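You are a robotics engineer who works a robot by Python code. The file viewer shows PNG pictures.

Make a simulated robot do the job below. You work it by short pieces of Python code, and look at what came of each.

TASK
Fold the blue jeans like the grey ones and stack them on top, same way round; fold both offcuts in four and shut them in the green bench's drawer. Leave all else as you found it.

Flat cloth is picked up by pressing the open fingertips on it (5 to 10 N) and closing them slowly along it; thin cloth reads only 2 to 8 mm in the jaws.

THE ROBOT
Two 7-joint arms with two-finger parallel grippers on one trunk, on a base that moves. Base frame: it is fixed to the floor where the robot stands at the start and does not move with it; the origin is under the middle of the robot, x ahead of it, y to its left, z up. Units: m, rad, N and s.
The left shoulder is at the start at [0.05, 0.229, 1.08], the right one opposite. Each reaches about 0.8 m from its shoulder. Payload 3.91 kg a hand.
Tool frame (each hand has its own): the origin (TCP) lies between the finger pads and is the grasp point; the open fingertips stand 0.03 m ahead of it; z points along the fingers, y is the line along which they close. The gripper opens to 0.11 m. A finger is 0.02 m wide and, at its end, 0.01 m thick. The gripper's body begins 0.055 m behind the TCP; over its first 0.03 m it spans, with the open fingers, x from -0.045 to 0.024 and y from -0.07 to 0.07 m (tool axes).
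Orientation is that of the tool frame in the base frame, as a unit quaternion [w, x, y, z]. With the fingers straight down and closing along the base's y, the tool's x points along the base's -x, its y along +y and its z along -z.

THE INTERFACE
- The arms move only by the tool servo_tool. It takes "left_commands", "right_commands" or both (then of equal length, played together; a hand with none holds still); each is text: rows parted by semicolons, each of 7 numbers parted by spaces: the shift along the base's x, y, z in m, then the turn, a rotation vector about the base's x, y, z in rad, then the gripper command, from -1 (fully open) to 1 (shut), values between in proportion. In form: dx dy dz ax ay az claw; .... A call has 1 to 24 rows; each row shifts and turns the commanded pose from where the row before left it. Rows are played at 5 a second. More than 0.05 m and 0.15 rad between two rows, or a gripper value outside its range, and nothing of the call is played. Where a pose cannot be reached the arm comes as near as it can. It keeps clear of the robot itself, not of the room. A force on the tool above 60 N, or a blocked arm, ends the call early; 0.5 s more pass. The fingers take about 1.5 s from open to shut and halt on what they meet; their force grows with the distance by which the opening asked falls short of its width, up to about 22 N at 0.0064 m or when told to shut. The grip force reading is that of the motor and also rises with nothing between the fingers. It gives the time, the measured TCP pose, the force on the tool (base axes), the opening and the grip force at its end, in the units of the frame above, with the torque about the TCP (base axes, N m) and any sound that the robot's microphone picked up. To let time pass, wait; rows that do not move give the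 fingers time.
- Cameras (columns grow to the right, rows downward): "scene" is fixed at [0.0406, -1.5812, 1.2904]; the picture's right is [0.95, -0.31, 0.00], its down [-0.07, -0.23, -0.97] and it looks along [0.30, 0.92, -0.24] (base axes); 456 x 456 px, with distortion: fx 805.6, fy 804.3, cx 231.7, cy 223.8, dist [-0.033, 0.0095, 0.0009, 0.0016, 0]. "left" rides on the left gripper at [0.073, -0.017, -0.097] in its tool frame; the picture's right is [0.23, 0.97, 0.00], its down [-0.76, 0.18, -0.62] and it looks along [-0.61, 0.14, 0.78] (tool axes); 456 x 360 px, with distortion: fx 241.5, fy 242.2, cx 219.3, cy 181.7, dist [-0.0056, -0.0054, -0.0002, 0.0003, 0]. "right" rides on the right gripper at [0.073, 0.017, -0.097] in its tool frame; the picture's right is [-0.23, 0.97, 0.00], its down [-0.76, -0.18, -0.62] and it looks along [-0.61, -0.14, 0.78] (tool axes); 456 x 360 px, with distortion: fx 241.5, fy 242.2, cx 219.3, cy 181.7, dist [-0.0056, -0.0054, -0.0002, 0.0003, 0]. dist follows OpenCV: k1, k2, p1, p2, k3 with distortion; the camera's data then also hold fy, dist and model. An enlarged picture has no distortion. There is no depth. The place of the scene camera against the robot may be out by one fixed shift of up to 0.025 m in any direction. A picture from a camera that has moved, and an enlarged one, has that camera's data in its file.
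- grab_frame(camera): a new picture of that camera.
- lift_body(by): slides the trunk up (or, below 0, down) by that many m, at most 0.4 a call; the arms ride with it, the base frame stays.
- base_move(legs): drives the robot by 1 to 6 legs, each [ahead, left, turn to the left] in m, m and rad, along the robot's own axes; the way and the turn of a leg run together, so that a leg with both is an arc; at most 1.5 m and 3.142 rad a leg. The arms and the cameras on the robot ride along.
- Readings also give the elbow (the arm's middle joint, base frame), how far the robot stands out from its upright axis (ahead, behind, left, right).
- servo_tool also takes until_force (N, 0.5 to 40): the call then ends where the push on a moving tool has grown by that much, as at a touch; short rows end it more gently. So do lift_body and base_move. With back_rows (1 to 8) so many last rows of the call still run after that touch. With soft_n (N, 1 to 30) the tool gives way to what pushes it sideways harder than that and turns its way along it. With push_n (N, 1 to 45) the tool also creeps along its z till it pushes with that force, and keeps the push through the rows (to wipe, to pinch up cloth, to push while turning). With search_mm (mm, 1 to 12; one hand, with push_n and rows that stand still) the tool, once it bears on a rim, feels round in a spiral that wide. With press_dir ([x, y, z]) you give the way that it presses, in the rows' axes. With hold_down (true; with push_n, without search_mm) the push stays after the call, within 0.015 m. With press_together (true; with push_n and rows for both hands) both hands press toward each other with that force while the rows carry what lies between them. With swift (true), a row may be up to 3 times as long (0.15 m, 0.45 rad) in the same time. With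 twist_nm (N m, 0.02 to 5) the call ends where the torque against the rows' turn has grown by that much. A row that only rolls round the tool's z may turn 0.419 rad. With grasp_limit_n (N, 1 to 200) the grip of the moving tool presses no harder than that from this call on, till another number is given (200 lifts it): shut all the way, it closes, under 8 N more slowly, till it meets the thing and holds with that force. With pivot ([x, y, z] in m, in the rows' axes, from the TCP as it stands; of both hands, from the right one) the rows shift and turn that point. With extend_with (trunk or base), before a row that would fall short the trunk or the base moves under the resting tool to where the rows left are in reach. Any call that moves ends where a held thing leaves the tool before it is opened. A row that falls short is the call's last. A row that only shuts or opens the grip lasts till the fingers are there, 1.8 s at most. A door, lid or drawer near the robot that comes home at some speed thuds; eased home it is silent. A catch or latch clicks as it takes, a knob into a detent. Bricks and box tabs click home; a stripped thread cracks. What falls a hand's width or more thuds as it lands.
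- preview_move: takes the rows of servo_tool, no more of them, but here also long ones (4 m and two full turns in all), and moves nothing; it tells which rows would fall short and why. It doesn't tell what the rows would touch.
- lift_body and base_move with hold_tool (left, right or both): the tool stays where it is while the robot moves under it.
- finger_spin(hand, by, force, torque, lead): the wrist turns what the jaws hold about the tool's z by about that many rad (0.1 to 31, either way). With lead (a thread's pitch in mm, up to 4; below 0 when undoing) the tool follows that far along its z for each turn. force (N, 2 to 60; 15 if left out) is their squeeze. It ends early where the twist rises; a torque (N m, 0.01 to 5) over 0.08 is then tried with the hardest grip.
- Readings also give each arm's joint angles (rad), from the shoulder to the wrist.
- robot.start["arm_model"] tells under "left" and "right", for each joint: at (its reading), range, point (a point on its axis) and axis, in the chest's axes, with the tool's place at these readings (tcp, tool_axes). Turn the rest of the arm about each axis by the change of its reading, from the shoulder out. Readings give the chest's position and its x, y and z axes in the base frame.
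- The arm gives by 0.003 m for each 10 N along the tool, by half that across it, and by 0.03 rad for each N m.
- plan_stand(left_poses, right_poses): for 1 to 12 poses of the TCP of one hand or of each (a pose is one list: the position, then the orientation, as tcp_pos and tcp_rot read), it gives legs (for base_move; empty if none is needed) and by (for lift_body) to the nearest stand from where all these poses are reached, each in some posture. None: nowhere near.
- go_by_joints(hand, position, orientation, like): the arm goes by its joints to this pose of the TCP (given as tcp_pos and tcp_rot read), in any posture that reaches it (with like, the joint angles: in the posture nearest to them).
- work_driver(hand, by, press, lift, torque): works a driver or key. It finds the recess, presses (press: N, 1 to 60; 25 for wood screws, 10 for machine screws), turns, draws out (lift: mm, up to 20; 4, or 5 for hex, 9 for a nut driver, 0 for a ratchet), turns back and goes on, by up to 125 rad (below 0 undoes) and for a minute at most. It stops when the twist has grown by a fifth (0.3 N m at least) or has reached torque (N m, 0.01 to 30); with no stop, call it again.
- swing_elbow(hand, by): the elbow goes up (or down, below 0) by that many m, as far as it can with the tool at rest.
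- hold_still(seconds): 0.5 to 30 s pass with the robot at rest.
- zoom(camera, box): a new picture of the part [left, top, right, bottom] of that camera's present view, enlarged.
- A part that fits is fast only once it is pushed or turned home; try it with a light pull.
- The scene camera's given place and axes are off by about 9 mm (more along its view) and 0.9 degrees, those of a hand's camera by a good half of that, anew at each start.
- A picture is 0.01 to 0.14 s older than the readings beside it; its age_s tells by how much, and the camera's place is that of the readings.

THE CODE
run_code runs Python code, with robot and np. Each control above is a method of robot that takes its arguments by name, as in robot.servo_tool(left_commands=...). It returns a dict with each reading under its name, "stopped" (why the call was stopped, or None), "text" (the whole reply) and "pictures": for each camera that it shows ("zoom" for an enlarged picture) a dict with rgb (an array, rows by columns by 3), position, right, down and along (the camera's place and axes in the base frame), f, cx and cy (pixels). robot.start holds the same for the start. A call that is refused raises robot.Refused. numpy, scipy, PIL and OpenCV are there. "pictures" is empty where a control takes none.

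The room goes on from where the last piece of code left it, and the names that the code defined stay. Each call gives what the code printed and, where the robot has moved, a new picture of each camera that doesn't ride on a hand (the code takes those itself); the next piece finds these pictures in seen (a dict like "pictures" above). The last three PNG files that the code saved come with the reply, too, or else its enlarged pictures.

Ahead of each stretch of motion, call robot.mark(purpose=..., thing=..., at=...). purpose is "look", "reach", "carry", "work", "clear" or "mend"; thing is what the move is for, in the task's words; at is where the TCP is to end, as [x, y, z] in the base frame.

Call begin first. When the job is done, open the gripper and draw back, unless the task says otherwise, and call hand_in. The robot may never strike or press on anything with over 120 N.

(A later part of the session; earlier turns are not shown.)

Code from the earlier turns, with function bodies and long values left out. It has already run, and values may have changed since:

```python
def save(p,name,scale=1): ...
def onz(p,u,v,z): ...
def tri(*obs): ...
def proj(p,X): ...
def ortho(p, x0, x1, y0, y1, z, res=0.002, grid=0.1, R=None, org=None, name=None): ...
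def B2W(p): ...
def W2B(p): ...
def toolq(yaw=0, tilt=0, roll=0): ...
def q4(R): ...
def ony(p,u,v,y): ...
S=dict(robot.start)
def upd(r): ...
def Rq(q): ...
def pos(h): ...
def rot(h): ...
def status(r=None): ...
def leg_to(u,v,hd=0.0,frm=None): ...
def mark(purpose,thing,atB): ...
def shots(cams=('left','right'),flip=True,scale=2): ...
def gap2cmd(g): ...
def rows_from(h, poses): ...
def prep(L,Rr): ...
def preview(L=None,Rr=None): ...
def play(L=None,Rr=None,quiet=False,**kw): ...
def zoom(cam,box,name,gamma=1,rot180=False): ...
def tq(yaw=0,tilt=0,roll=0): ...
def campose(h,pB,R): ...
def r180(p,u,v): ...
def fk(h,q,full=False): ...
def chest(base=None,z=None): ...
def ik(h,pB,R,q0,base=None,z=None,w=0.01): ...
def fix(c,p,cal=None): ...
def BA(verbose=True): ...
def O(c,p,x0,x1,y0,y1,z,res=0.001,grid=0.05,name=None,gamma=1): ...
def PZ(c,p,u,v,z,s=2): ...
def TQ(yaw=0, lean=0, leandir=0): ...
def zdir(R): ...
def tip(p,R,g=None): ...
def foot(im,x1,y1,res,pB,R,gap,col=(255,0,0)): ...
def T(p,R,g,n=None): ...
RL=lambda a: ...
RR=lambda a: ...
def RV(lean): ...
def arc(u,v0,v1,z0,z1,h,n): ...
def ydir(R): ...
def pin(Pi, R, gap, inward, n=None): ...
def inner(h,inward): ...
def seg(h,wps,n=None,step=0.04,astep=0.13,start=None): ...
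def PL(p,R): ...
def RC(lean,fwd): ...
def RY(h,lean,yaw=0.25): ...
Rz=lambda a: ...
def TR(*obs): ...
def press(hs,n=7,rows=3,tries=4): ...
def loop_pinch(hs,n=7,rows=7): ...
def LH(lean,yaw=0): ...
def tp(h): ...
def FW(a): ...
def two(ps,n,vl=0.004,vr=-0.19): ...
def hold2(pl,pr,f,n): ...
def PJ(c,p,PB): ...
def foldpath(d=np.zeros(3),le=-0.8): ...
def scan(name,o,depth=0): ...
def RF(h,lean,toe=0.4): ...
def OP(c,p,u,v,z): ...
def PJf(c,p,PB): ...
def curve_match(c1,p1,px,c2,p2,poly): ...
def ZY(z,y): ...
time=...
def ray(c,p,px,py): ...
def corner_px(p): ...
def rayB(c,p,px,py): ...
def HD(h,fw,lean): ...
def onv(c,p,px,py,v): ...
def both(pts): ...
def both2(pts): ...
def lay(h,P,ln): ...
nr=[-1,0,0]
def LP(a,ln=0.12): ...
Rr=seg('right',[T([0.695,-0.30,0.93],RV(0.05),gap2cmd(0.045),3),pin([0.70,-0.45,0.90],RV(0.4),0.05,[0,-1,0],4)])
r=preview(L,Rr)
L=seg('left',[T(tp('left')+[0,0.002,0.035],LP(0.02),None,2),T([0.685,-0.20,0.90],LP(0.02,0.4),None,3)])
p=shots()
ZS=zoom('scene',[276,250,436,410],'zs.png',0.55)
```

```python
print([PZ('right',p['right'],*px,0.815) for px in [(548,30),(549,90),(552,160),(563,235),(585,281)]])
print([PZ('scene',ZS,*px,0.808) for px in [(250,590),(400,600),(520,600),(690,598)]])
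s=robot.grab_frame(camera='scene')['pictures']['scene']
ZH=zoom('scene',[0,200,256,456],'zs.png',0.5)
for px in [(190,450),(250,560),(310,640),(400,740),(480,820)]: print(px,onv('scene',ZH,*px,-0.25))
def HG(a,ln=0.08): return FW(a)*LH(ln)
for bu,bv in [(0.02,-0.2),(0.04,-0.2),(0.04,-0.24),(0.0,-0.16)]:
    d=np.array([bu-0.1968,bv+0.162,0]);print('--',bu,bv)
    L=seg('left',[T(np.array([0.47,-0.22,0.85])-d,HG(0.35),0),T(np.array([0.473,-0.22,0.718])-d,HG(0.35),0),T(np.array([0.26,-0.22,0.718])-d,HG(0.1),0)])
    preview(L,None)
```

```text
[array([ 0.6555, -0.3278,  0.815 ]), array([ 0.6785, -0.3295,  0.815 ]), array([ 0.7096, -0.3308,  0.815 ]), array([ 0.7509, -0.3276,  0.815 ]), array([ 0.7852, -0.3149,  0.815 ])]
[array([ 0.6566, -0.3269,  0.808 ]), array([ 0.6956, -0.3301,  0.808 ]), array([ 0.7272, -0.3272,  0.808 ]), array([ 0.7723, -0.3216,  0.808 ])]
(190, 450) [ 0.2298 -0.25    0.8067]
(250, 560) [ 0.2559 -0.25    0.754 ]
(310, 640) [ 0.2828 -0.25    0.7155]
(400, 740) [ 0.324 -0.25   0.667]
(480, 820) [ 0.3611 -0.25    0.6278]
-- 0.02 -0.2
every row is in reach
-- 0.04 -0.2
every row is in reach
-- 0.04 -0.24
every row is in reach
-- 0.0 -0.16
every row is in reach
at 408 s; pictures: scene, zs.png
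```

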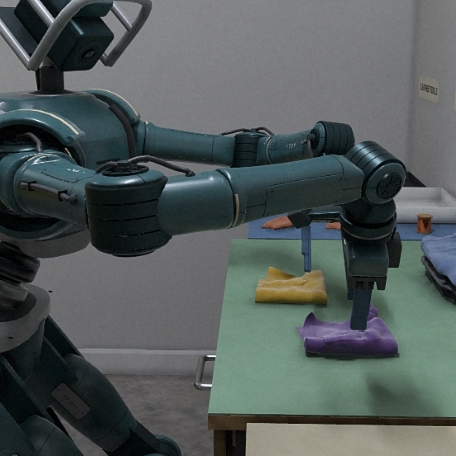

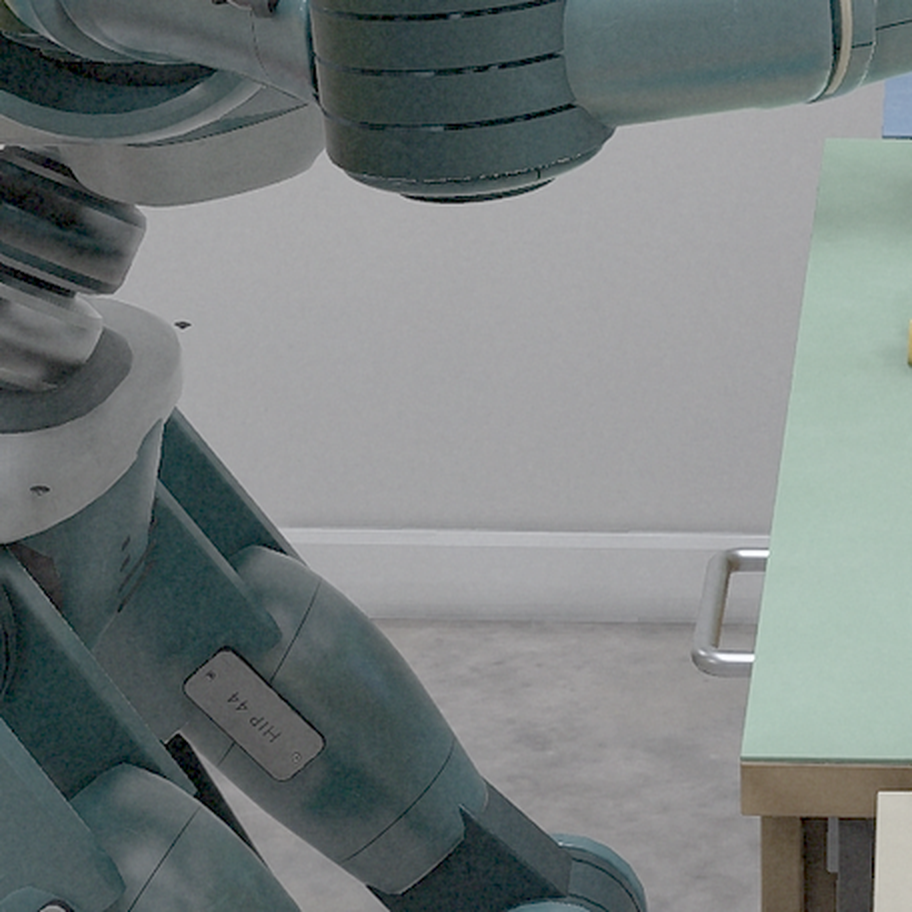

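```python
ow=[0,-1,0];ii=[0,1,0]
mark('reach','purple offcut',[0.705,-0.325,0.84])
Rr=seg('right',[pin([0.703,-0.385,0.87],RV(0.38),0.052,ow,2),pin([0.705,-0.348,0.83],RV(0.36),0.05,ow,2),pin([0.705,-0.344,0.8072],RV(0.36),0.05,ow,2),pin([0.705,-0.333,0.8068],RV(0.33),0.042,ow,2),pin([0.705,-0.332,0.8052],RV(0.17),0.038,ow,2)])
L=seg('left',[T([0.60,-0.10,0.91],HG(0.2,0.25),gap2cmd(0.04),5),T([0.55,-0.10,0.90],HG(0.3,0.15),gap2cmd(0.04),3)])
r=preview(L,Rr)
if 'every row' in r['text']:
    play(L,Rr)
    print(inner('right',ow),inner('right',ii))
    p=shots();PP_=p
    ZS=zoom('scene',[276,250,436,410],'zs.png',0.55)
```

```text
every row is in reach
stopped: None | t 410.9 | extra: ["left joints allow a turn about the tool's z of: [3.142, -2.967]", "right joints allow a turn about the tool's z of: [5.236, -0.698]", 'stops so far: 2']
left pos [ 0.541  -0.0951  0.9286] z [ 0.29 -0.15 -0.95] y [-0.96  0.   -0.29] F [-0.2 -0.3  0. ] gap 0.0402 gf 0.0 q [ 1.46  0.62 -1.35  2.34 -1.83  1.62  0.07]
right pos [ 0.705  -0.3189  0.8378] z [ 0.    0.17 -0.99] y [-0.    0.99  0.17] F [-0.9 -1.3  0.5] gap 0.0382 gf 0.0 q [ 1.54  0.66 -1.7   1.55 -1.48  1.28 -2.28]
base [ 0.1968 -0.162 ] 0.003 chest z 1.08 out [0.56, 0.3, 0.46, 0.47]
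[ 0.7052 -0.3327  0.805 ] [ 0.7051 -0.295   0.8115]
at 411 s; pictures: scene, left.png, right.png, zs.png
```

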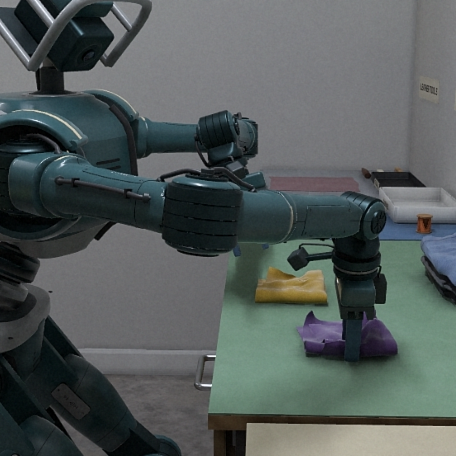

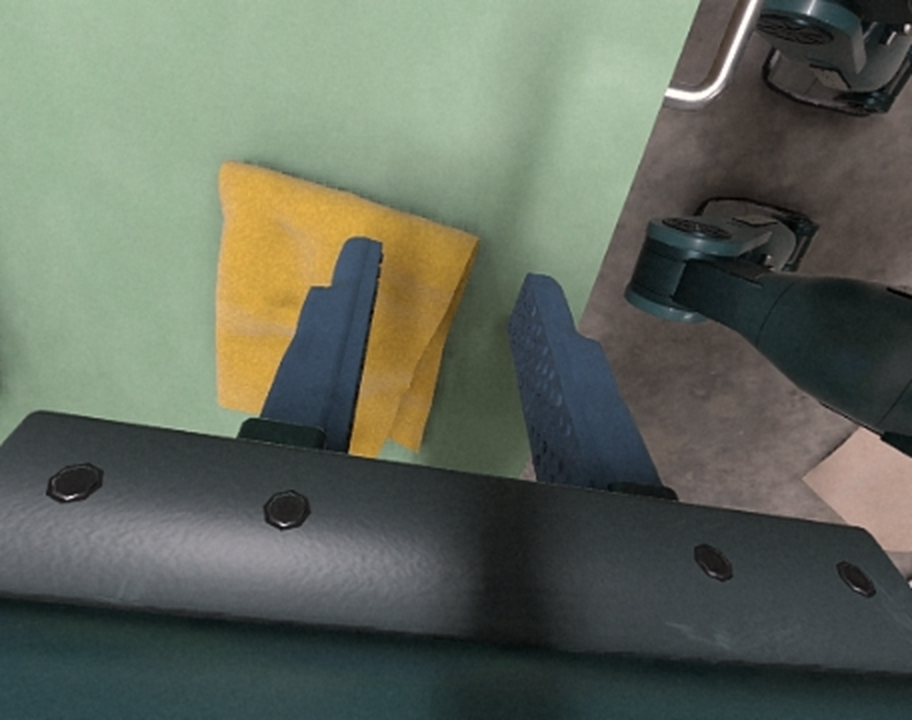

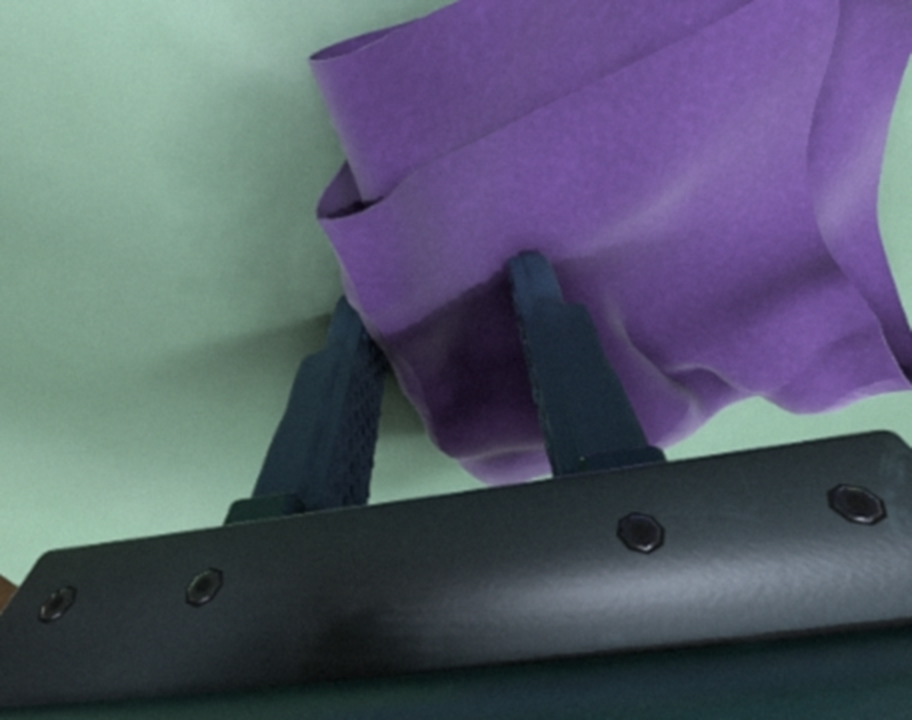

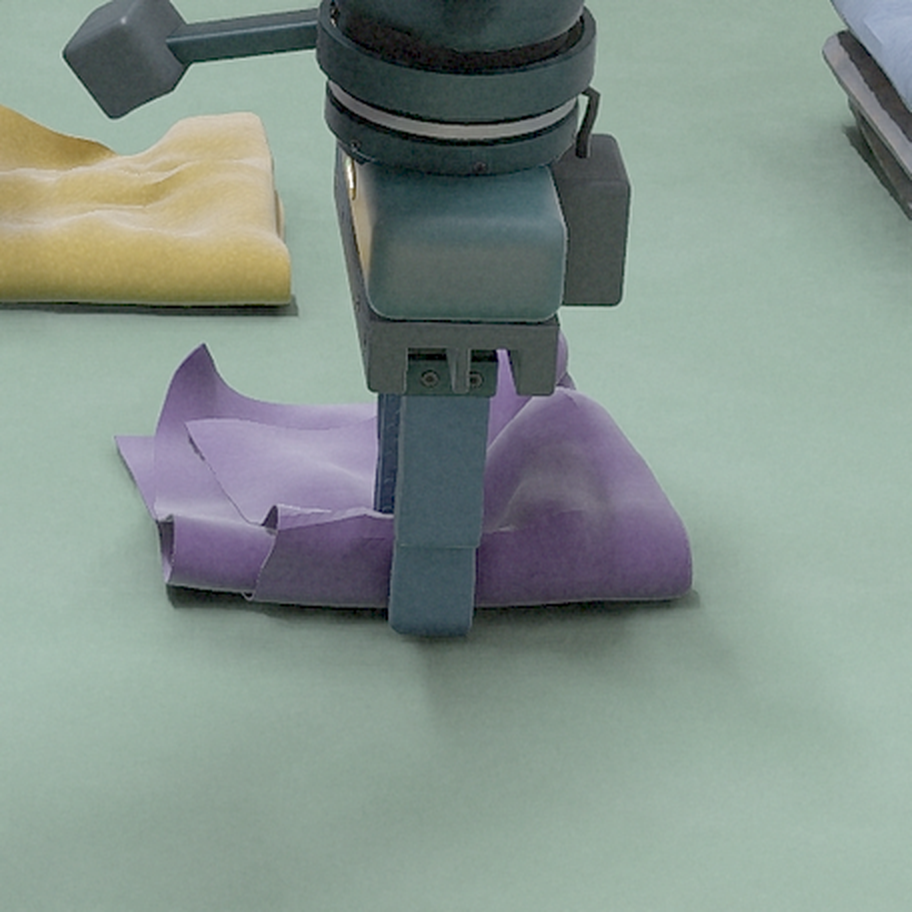

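```python
mark('reach','purple offcut',[0.705,-0.315,0.838])
Rr=seg('right',[pin([0.705,-0.296,0.811],RV(0.21),0.026,ii,2),pin([0.705,-0.297,0.8115],RV(0.33),0.015,ii,2),pin([0.705,-0.298,0.812],RV(0.55),0.0,ii,3),(None,None,1,1),(None,None,1,1)])
play(None,Rr)
if S['right_finger_gap']>0.0015:
    mark('carry','purple offcut',[0.69,-0.34,0.93])
    Rr=seg('right',[T([0.705,-0.30,0.83],RV(0.72),1,2),T([0.70,-0.305,0.865],RV(0.9),1,2),T([0.68,-0.315,0.91],RV(0.95),1,2)])
    play(None,Rr)
p=shots();PQ_=p
ZS=zoom('scene',[256,220,436,400],'zs.png',0.55)
```

```text
stopped: None | t 412.9 | extra: ["right joints allow a turn about the tool's z of: [5.934, -0.524]", 'stops so far: 2']
left pos [ 0.5411 -0.0951  0.9286] z [ 0.29 -0.15 -0.95] y [-0.96  0.   -0.29] F [-0.2 -0.2  0.1] gap 0.0402 gf 0.0 q [ 1.46  0.62 -1.35  2.34 -1.83  1.62  0.07]
right pos [ 0.7054 -0.314   0.8376] z [ 0.    0.53 -0.85] y [-0.    0.85  0.53] F [-0.5  0.   0. ] gap 0.0085 gf 13.4 q [ 1.38  0.79 -1.54  1.53 -1.25  1.1  -2.53]
base [ 0.1968 -0.162 ] 0.003 chest z 1.0801 out [0.56, 0.3, 0.46, 0.5]
stopped: None | t 414.6 | extra: ["right joints allow a turn about the tool's z of: [6.283, -0.349]", 'stops so far: 2']
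left pos [ 0.5413 -0.0951  0.9285] z [ 0.29 -0.15 -0.95] y [-0.96  0.   -0.29] F [-0.6 -0.   0.3] gap 0.0402 gf 0.1 q [ 1.46  0.62 -1.36  2.34 -1.84  1.62  0.07]
right pos [ 0.6792 -0.3389  0.927 ] z [-0.    0.81 -0.59] y [0.   0.59 0.81] F [-1.5 -0.3 -0.2] gap 0.0086 gf 14.5 q [ 1.31  1.01 -1.34  1.63 -0.87  1.1  -2.74]
base [ 0.1968 -0.162 ] 0.003 chest z 1.0806 out [0.53, 0.3, 0.46, 0.55]
at 415 s; pictures: scene, left.png, right.png, zs.png
```

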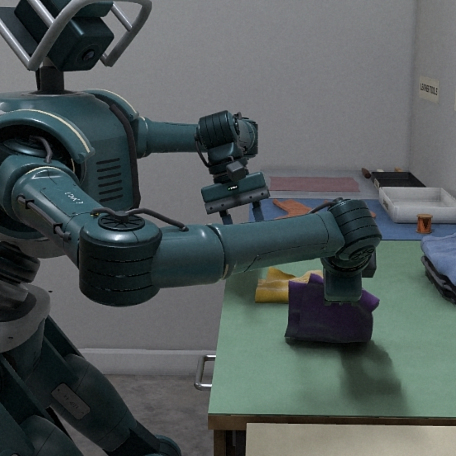

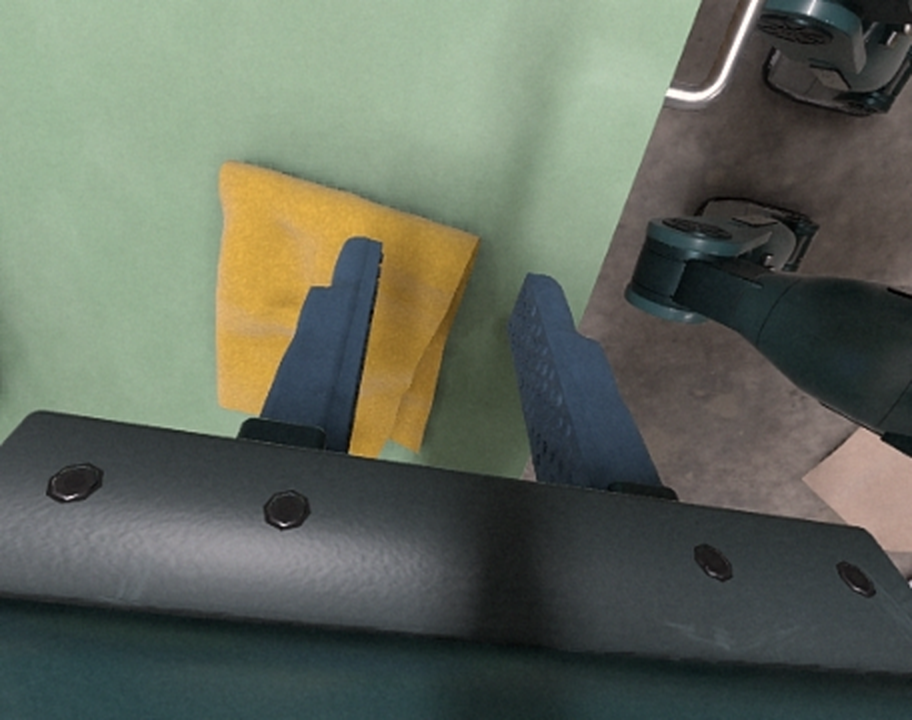

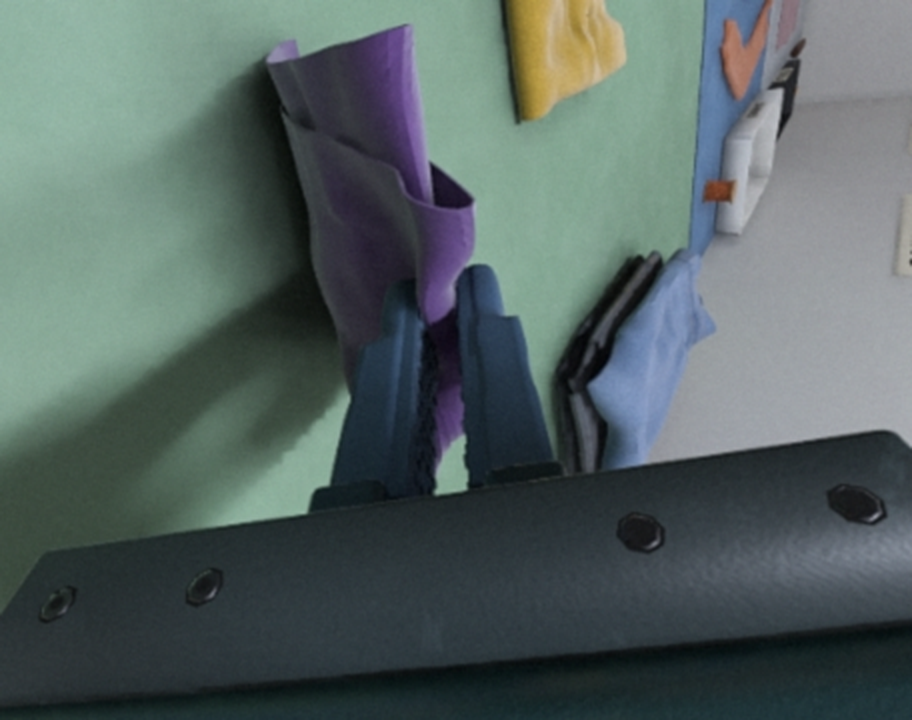

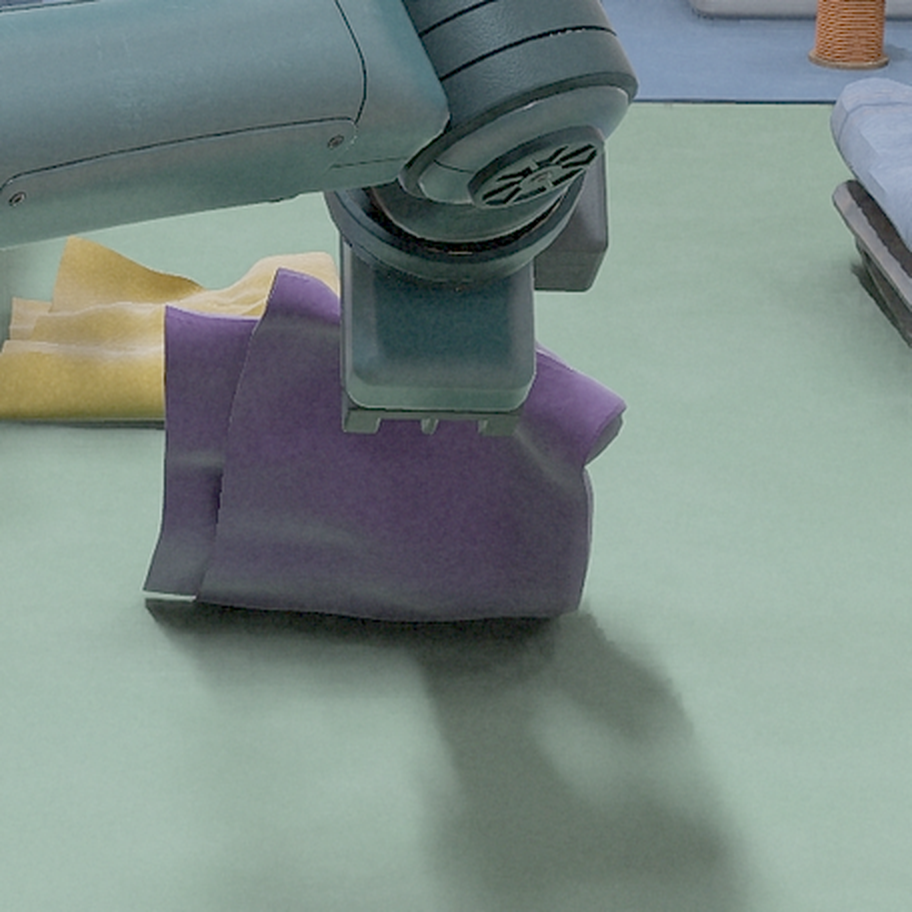

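```python
mark('carry','purple offcut',[0.56,-0.41,0.975])
Rr=seg('right',[T([0.69,-0.365,0.955],RV(0.8),1,3)])
play(None,Rr,quiet=True)
r=upd(robot.base_move(legs=[leg_to(0.06,-0.18)]));status(r)
time.sleep(0.3)
mark('reach',"green bench's drawer",[0.45,-0.205,0.83])
L=seg('left',[T([0.455,-0.21,0.80],HG(0.33),gap2cmd(0.036),4)])
r=preview(L,None)
if 'every row' in r['text']:
    play(L,None)
    p=shots();PR_=p
    ZS=zoom('scene',[150,280,270,400],'zs.png',0.6)
```

```text
stopped: None | t 417.5 | extra: ['stops so far: 2']
left pos [ 0.4038 -0.1132  0.9288] z [ 0.28 -0.15 -0.95] y [-0.96  0.01 -0.29] F [-0.8 -0.3  0.2] gap 0.0402 gf 0.0 q [ 1.46  0.62 -1.35  2.34 -1.84  1.62  0.07]
right pos [ 0.5529 -0.4047  0.9767] z [-0.    0.72 -0.69] y [0.   0.69 0.72] F [-1.6 -0.3 -0.1] gap 0.0086 gf 13.7 q [ 1.46  1.03 -1.32  1.55 -0.93  1.33 -2.67]
base [ 0.0601 -0.1851] 0.002 chest z 1.0807 out [0.54, 0.3, 0.46, 0.55]
every row is in reach
stopped: None | t 419.0 | extra: ["left joints allow a turn about the tool's z of: [3.316, -3.316]", 'stops so far: 2']
left pos [ 0.4453 -0.2076  0.8281] z [ 0.33 -0.08 -0.94] y [-0.95 -0.   -0.33] F [-0.3 -0.3  0.2] gap 0.0371 gf 0.1 q [ 1.33  0.26 -1.59  1.96 -2.15  1.55  0.12]
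right pos [ 0.5524 -0.4045  0.9767] z [-0.    0.72 -0.7 ] y [0.   0.7  0.72] F [-1.5 -0.1 -0.4] gap 0.0086 gf 13.4 q [ 1.46  1.03 -1.32  1.55 -0.93  1.33 -2.67]
base [ 0.0593 -0.1803] -0.001 chest z 1.0807 out [0.54, 0.3, 0.34, 0.55]
at 420 s; pictures: scene, left.png, right.png, zs.png
```

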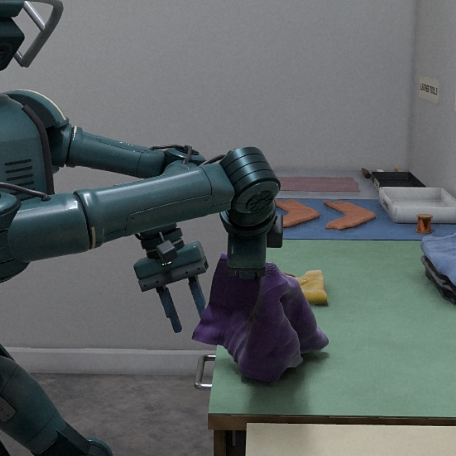

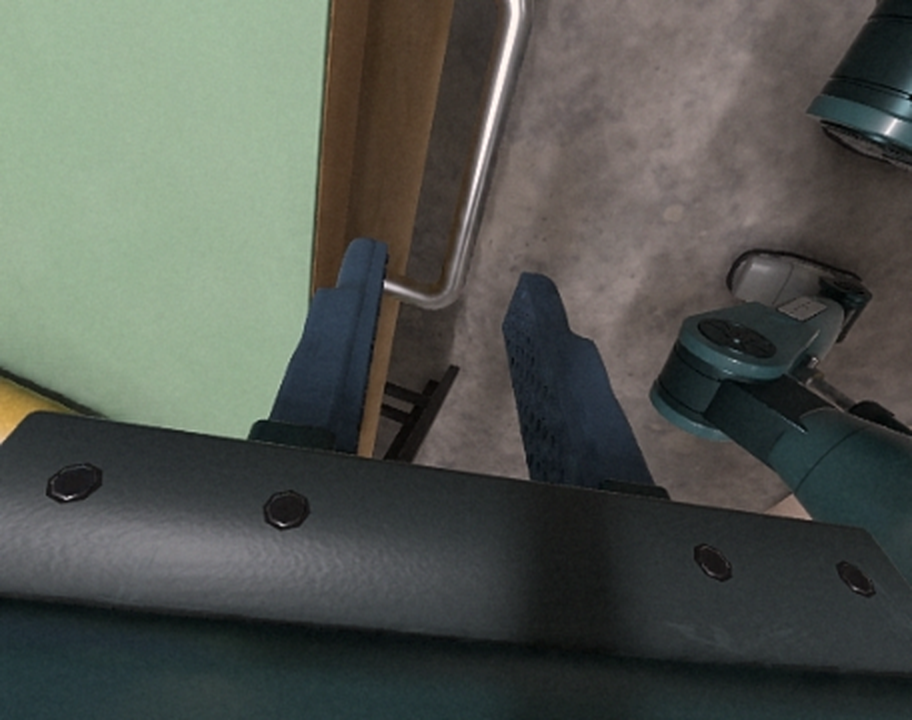

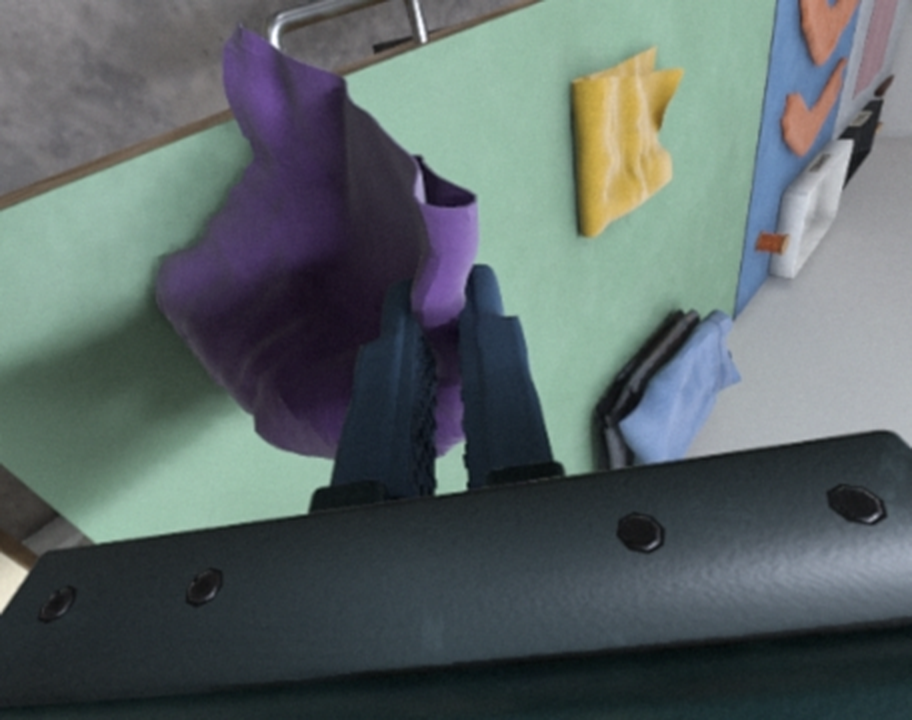

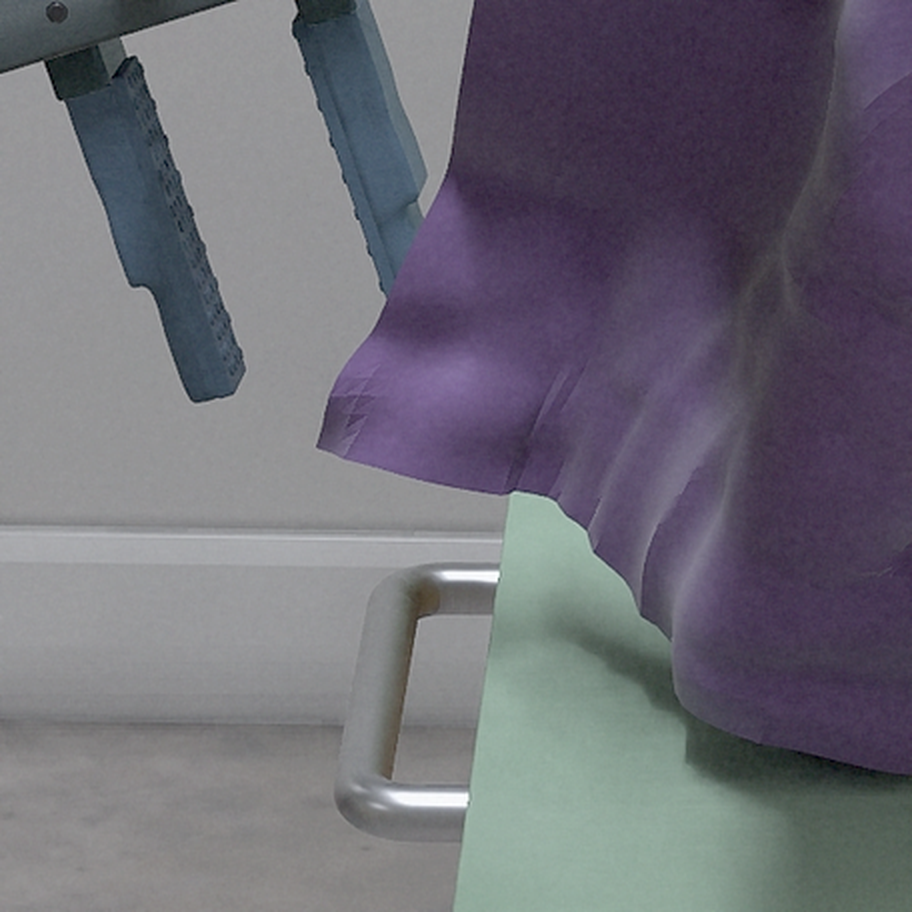

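```python
ZS=zoom('scene',[180,230,350,400],'zs.png',0.45)
ZR=zoom('right',[60,0,280,240],'z2.png',0.45)
status()
```

```text
left pos [ 0.4453 -0.2076  0.8281] z [ 0.33 -0.08 -0.94] y [-0.95 -0.   -0.33] F [-0.3 -0.3  0.2] gap 0.0371 gf 0.1 q [ 1.33  0.26 -1.59  1.96 -2.15  1.55  0.12]
right pos [ 0.5524 -0.4045  0.9767] z [-0.    0.72 -0.7 ] y [0.   0.7  0.72] F [-1.5 -0.1 -0.4] gap 0.0086 gf 13.4 q [ 1.46  1.03 -1.32  1.55 -0.93  1.33 -2.67]
base [ 0.0593 -0.1803] -0.001 chest z 1.0807 out [0.54, 0.3, 0.34, 0.55]
at 420 s; pictures: zs.png, z2.png
```

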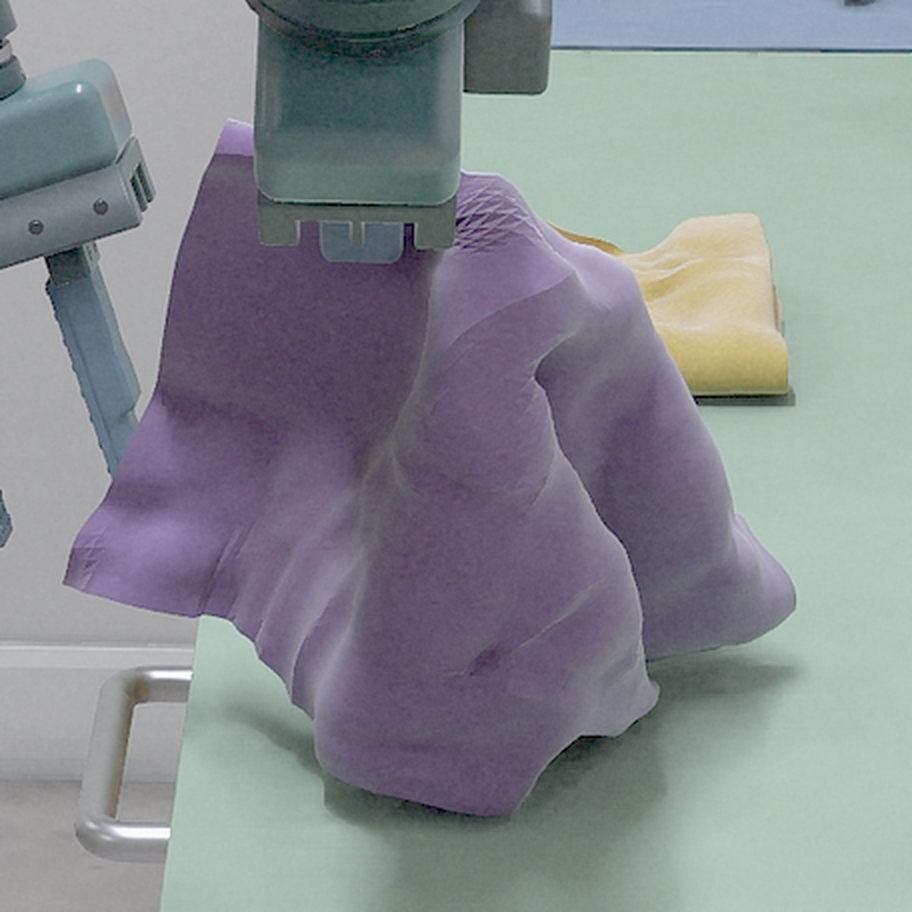

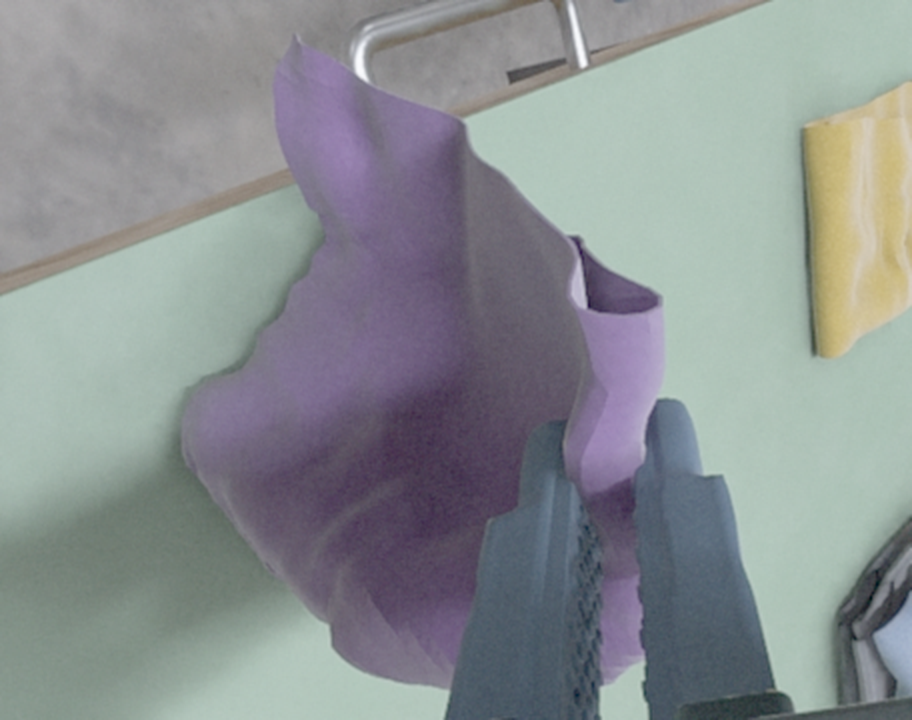

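```python
mark('mend','purple offcut',[0.5,-0.17,0.96])
Rr=seg('right',[T([0.60,-0.385,1.06],RV(0.55),1,8)])
L=seg('left',[T([0.44,-0.19,0.87],LH(0.5,0.1),gap2cmd(0.045),3),T([0.47,-0.19,0.965],LH(1.4,0.3),gap2cmd(0.05),7)])
r=preview(L,Rr)
if 'every row' in r['text']:
    play(L,Rr)
    time.sleep(2.0)
    p=shots();PS_=p
    ZS=zoom('scene',[180,160,400,400],'zs.png',0.5)
```

```text
every row is in reach
stopped: None | t 422.2 | extra: ["left joints allow a turn about the tool's z of: [2.618, -3.316]", "right joints allow a turn about the tool's z of: [5.934, -0.524]", 'stops so far: 2']
left pos [ 0.4616 -0.1606  0.9708] z [ 0.29 -0.94 -0.17] y [-0.96 -0.29  0.  ] F [ 0.   0.  -0.1] gap 0.0483 gf 0.0 q [ 0.8   0.89 -0.98  2.21 -1.61  0.41 -0.36]
right pos [ 0.6002 -0.4009  1.0855] z [ 0.    0.53 -0.85] y [-0.    0.85  0.53] F [-1.   0.2 -0.1] gap 0.008 gf 12.8 q [ 1.76  0.74 -1.33  1.19 -1.08  1.68 -2.55]
base [ 0.0594 -0.1804] -0.001 chest z 1.0807 out [0.59, 0.3, 0.53, 0.49]
at 424 s; pictures: scene, left.png, right.png, zs.png
```

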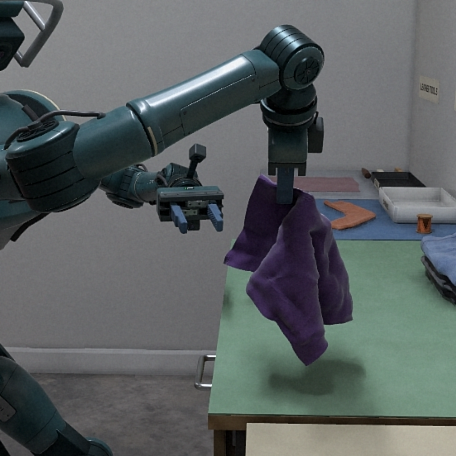

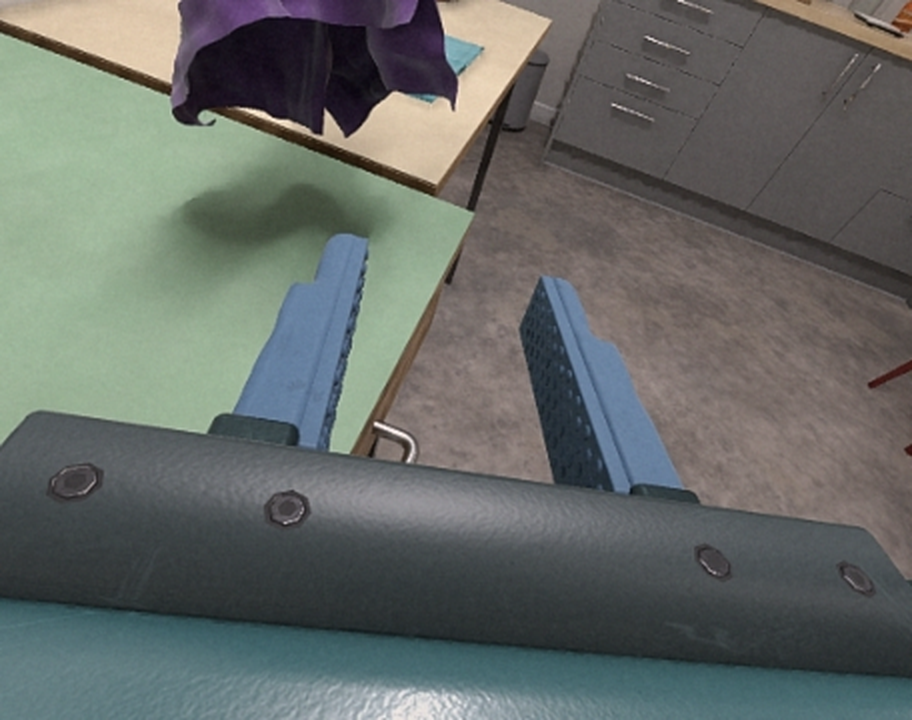

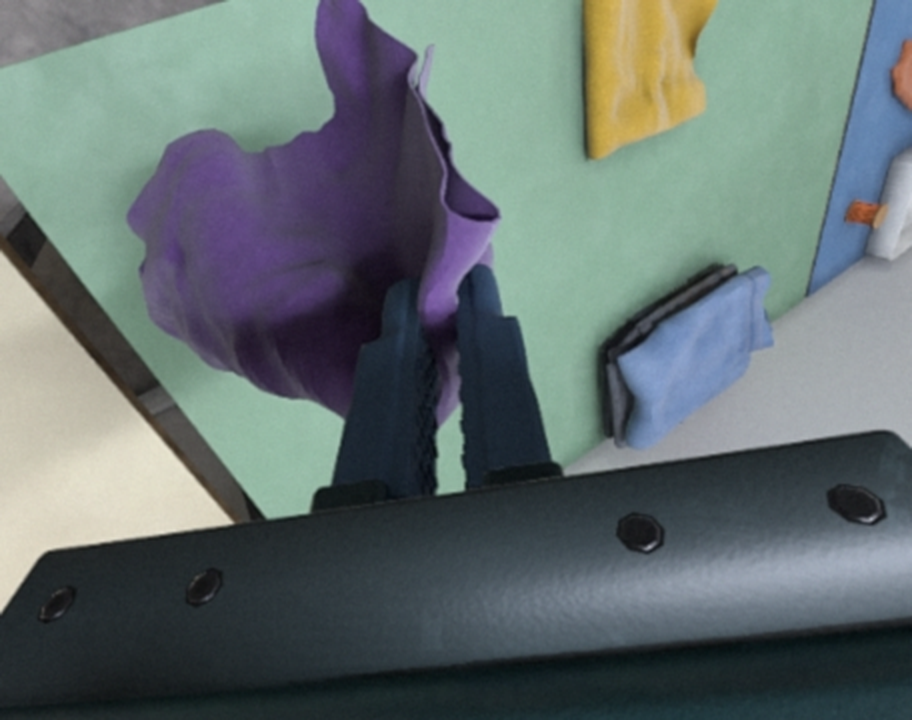

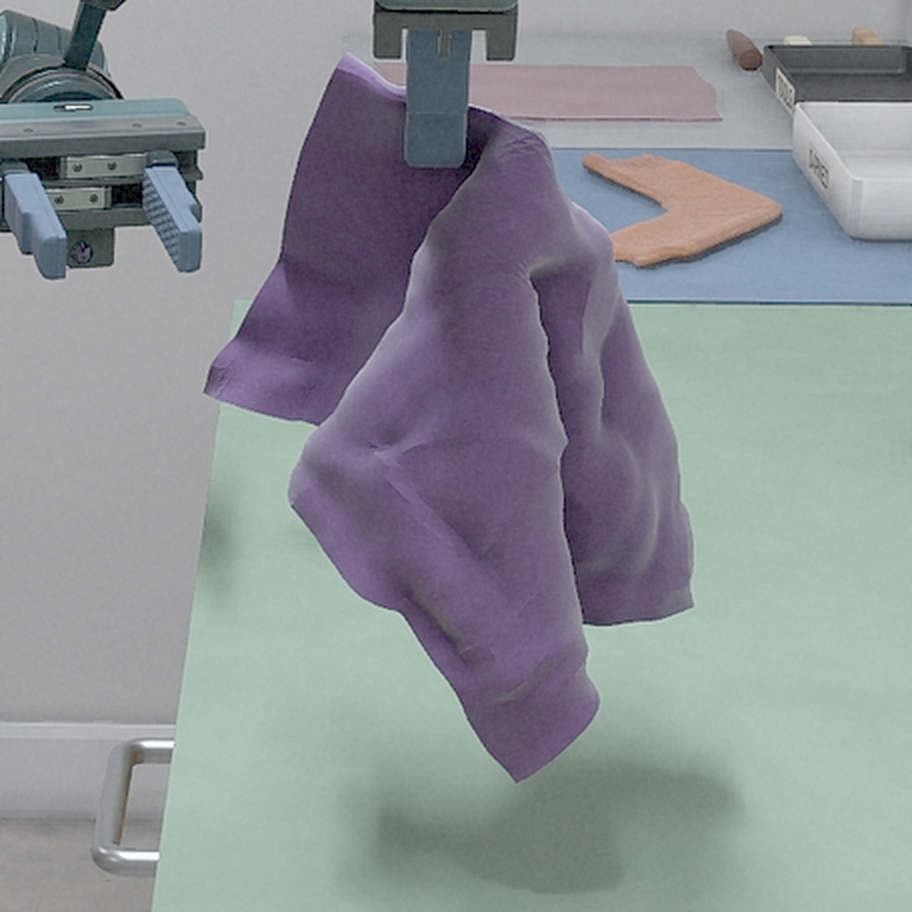

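```python
ZL=zoom('left',[140,0,250,80],'z1.png',0.45)
ZR=zoom('right',[130,0,270,130],'z2.png',0.45)
print(TR(('scene',ZS,204,392),('left',p['left'],455,110)))
print(TR(('scene',ZS,517,781),('left',p['left'],347,137)))
print(TR(('left',p['left'],411,20),('right',p['right'],433,45)))
```

```text
(array([ 0.5121, -0.3499,  0.9513]), [0.0006, 0.0006])
(array([ 0.6294, -0.4742,  0.851 ]), [0.0003, 0.0003])
(array([ 0.5439, -0.335 ,  0.989 ]), [0.0036, 0.0036])
at 424 s; pictures: z1.png, z2.png
```

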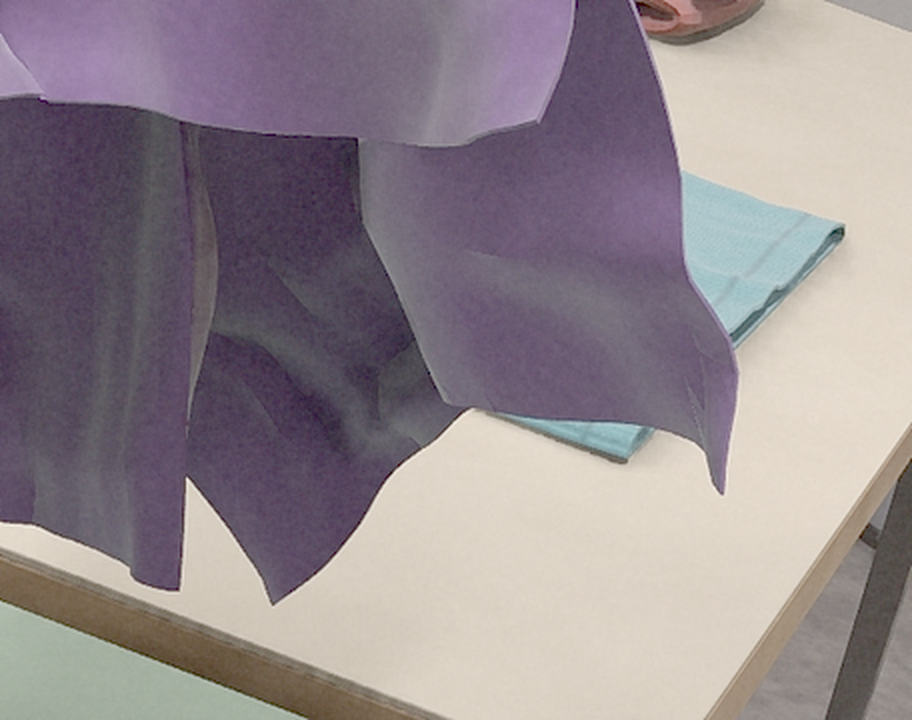

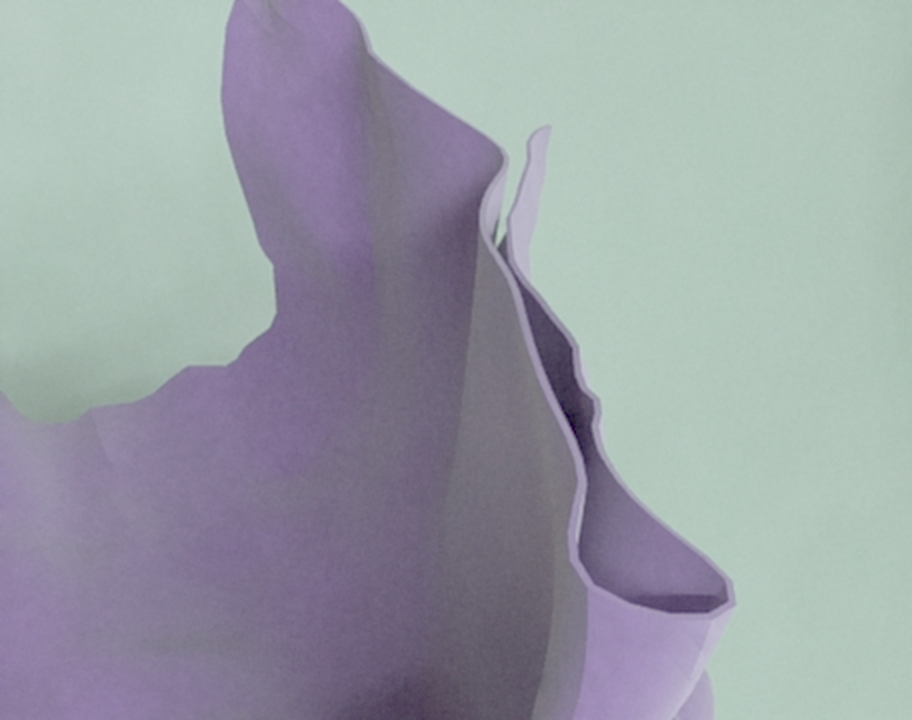

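```python
ZS2=zoom('scene',[212,215,282,285],'zs.png',0.45)
```

```text
at 424 s; pictures: zs.png
```

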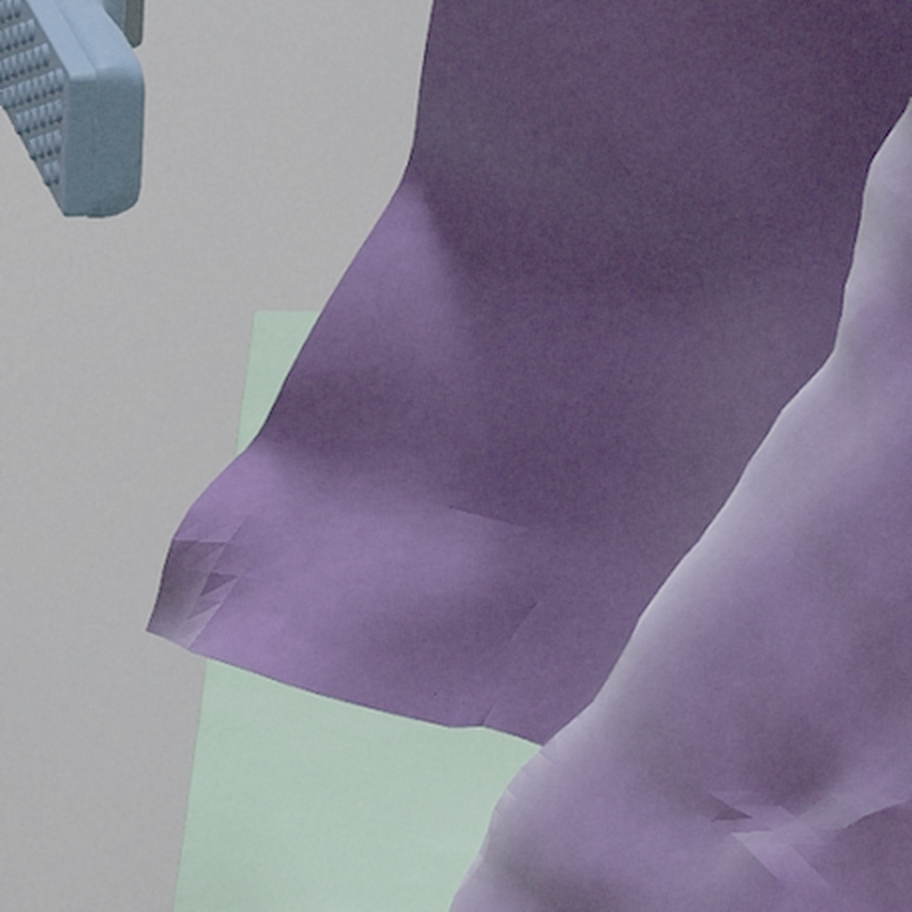

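```python
topL=[(722,493),(739,372),(722,325),(687,268),(680,170),(660,80),(637,10)]
botL=[(722,493),(706,447),(660,425),(550,415),(450,403)]
print('c',TR(('scene',ZS2,147,630),('left',ZL,722,493)))
for px in [(172,541),(200,497),(258,440),(320,315),(410,165)]: print('top',curve_match('scene',ZS2,px,'left',ZL,topL))
for px in [(190,651),(260,675),(350,703),(450,726)]: print('bot',curve_match('scene',ZS2,px,'left',ZL,botL))
```

```text
c (array([ 0.5118, -0.3487,  0.9506]), [0.0006, 0.0006])
top (array([ 0.5139, -0.3506,  0.9612]), 0.0, array([735., 401.]))
top (array([ 0.5171, -0.3527,  0.9669]), 0.0, array([728., 341.]))
top (array([ 0.5232, -0.3511,  0.9731]), 0.0, array([691., 274.]))
top (array([ 0.5298, -0.3518,  0.9877]), 0.0, array([669., 120.]))
top (array([ 0.5362, -0.342 ,  1.0006]), 0.0034, array([637.,  10.]))
bot (array([ 0.5165, -0.357 ,  0.9506]), 0.0, array([712., 464.]))
bot (array([ 0.5246, -0.3643,  0.9502]), 0.0, array([673., 431.]))
bot (array([ 0.5345, -0.366 ,  0.9478]), 0.0, array([607., 420.]))
bot (array([ 0.5454, -0.3657,  0.9454]), 0.0001, array([533., 413.]))
at 424 s; pictures: none, as the robot has not moved
```

```python
sh=np.array([0.05,0.115,0.015])
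C=np.array([0.512,-0.349,0.9506])+sh
Rl=ZY([0.75,-0.66,0.05],[-0.62,-0.73,0.15]);dl=zdir(Rl)
mark('mend','purple offcut',C-0.075*dl)
Rr=seg('right',[(pos('right')+sh,None,1,8),(None,None,None,2)])
L=seg('left',[T(C-0.045*dl+[0,0,0.006],Rl,gap2cmd(0.045),8)])
r=preview(L,Rr)
if 'every row' in r['text']:
    play(L,Rr)
    time.sleep(2.5)
    p=shots();PT_=p
    ZL=zoom('left',[150,20,310,150],'z1.png',0.5)
    ZS2=zoom('scene',[215,180,315,280],'zs.png',0.45)
```

```text
every row is in reach
stopped: None | t 426.9 | extra: ["left joints allow a turn about the tool's z of: [3.142, -0.524]", "right joints allow a turn about the tool's z of: [5.76, -0.349]", 'stops so far: 2']
left pos [ 0.5055 -0.1846  0.9677] z [ 0.75 -0.66  0.05] y [-0.66 -0.74  0.15] F [-0.1 -0.3 -0.1] gap 0.0453 gf 0.1 q [ 0.18  0.21 -0.54  2.24 -2.82  0.63  0.17]
right pos [ 0.6507 -0.2855  1.1001] z [-0.    0.53 -0.85] y [0.   0.85 0.53] F [-0.8 -0.3 -0.3] gap 0.008 gf 12.4 q [ 1.81  0.36 -1.37  0.84 -1.11  1.64 -2.54]
base [ 0.0594 -0.1804] -0.001 chest z 1.0801 out [0.64, 0.3, 0.35, 0.39]
at 429 s; pictures: scene, right.png, z1.png, zs.png
```

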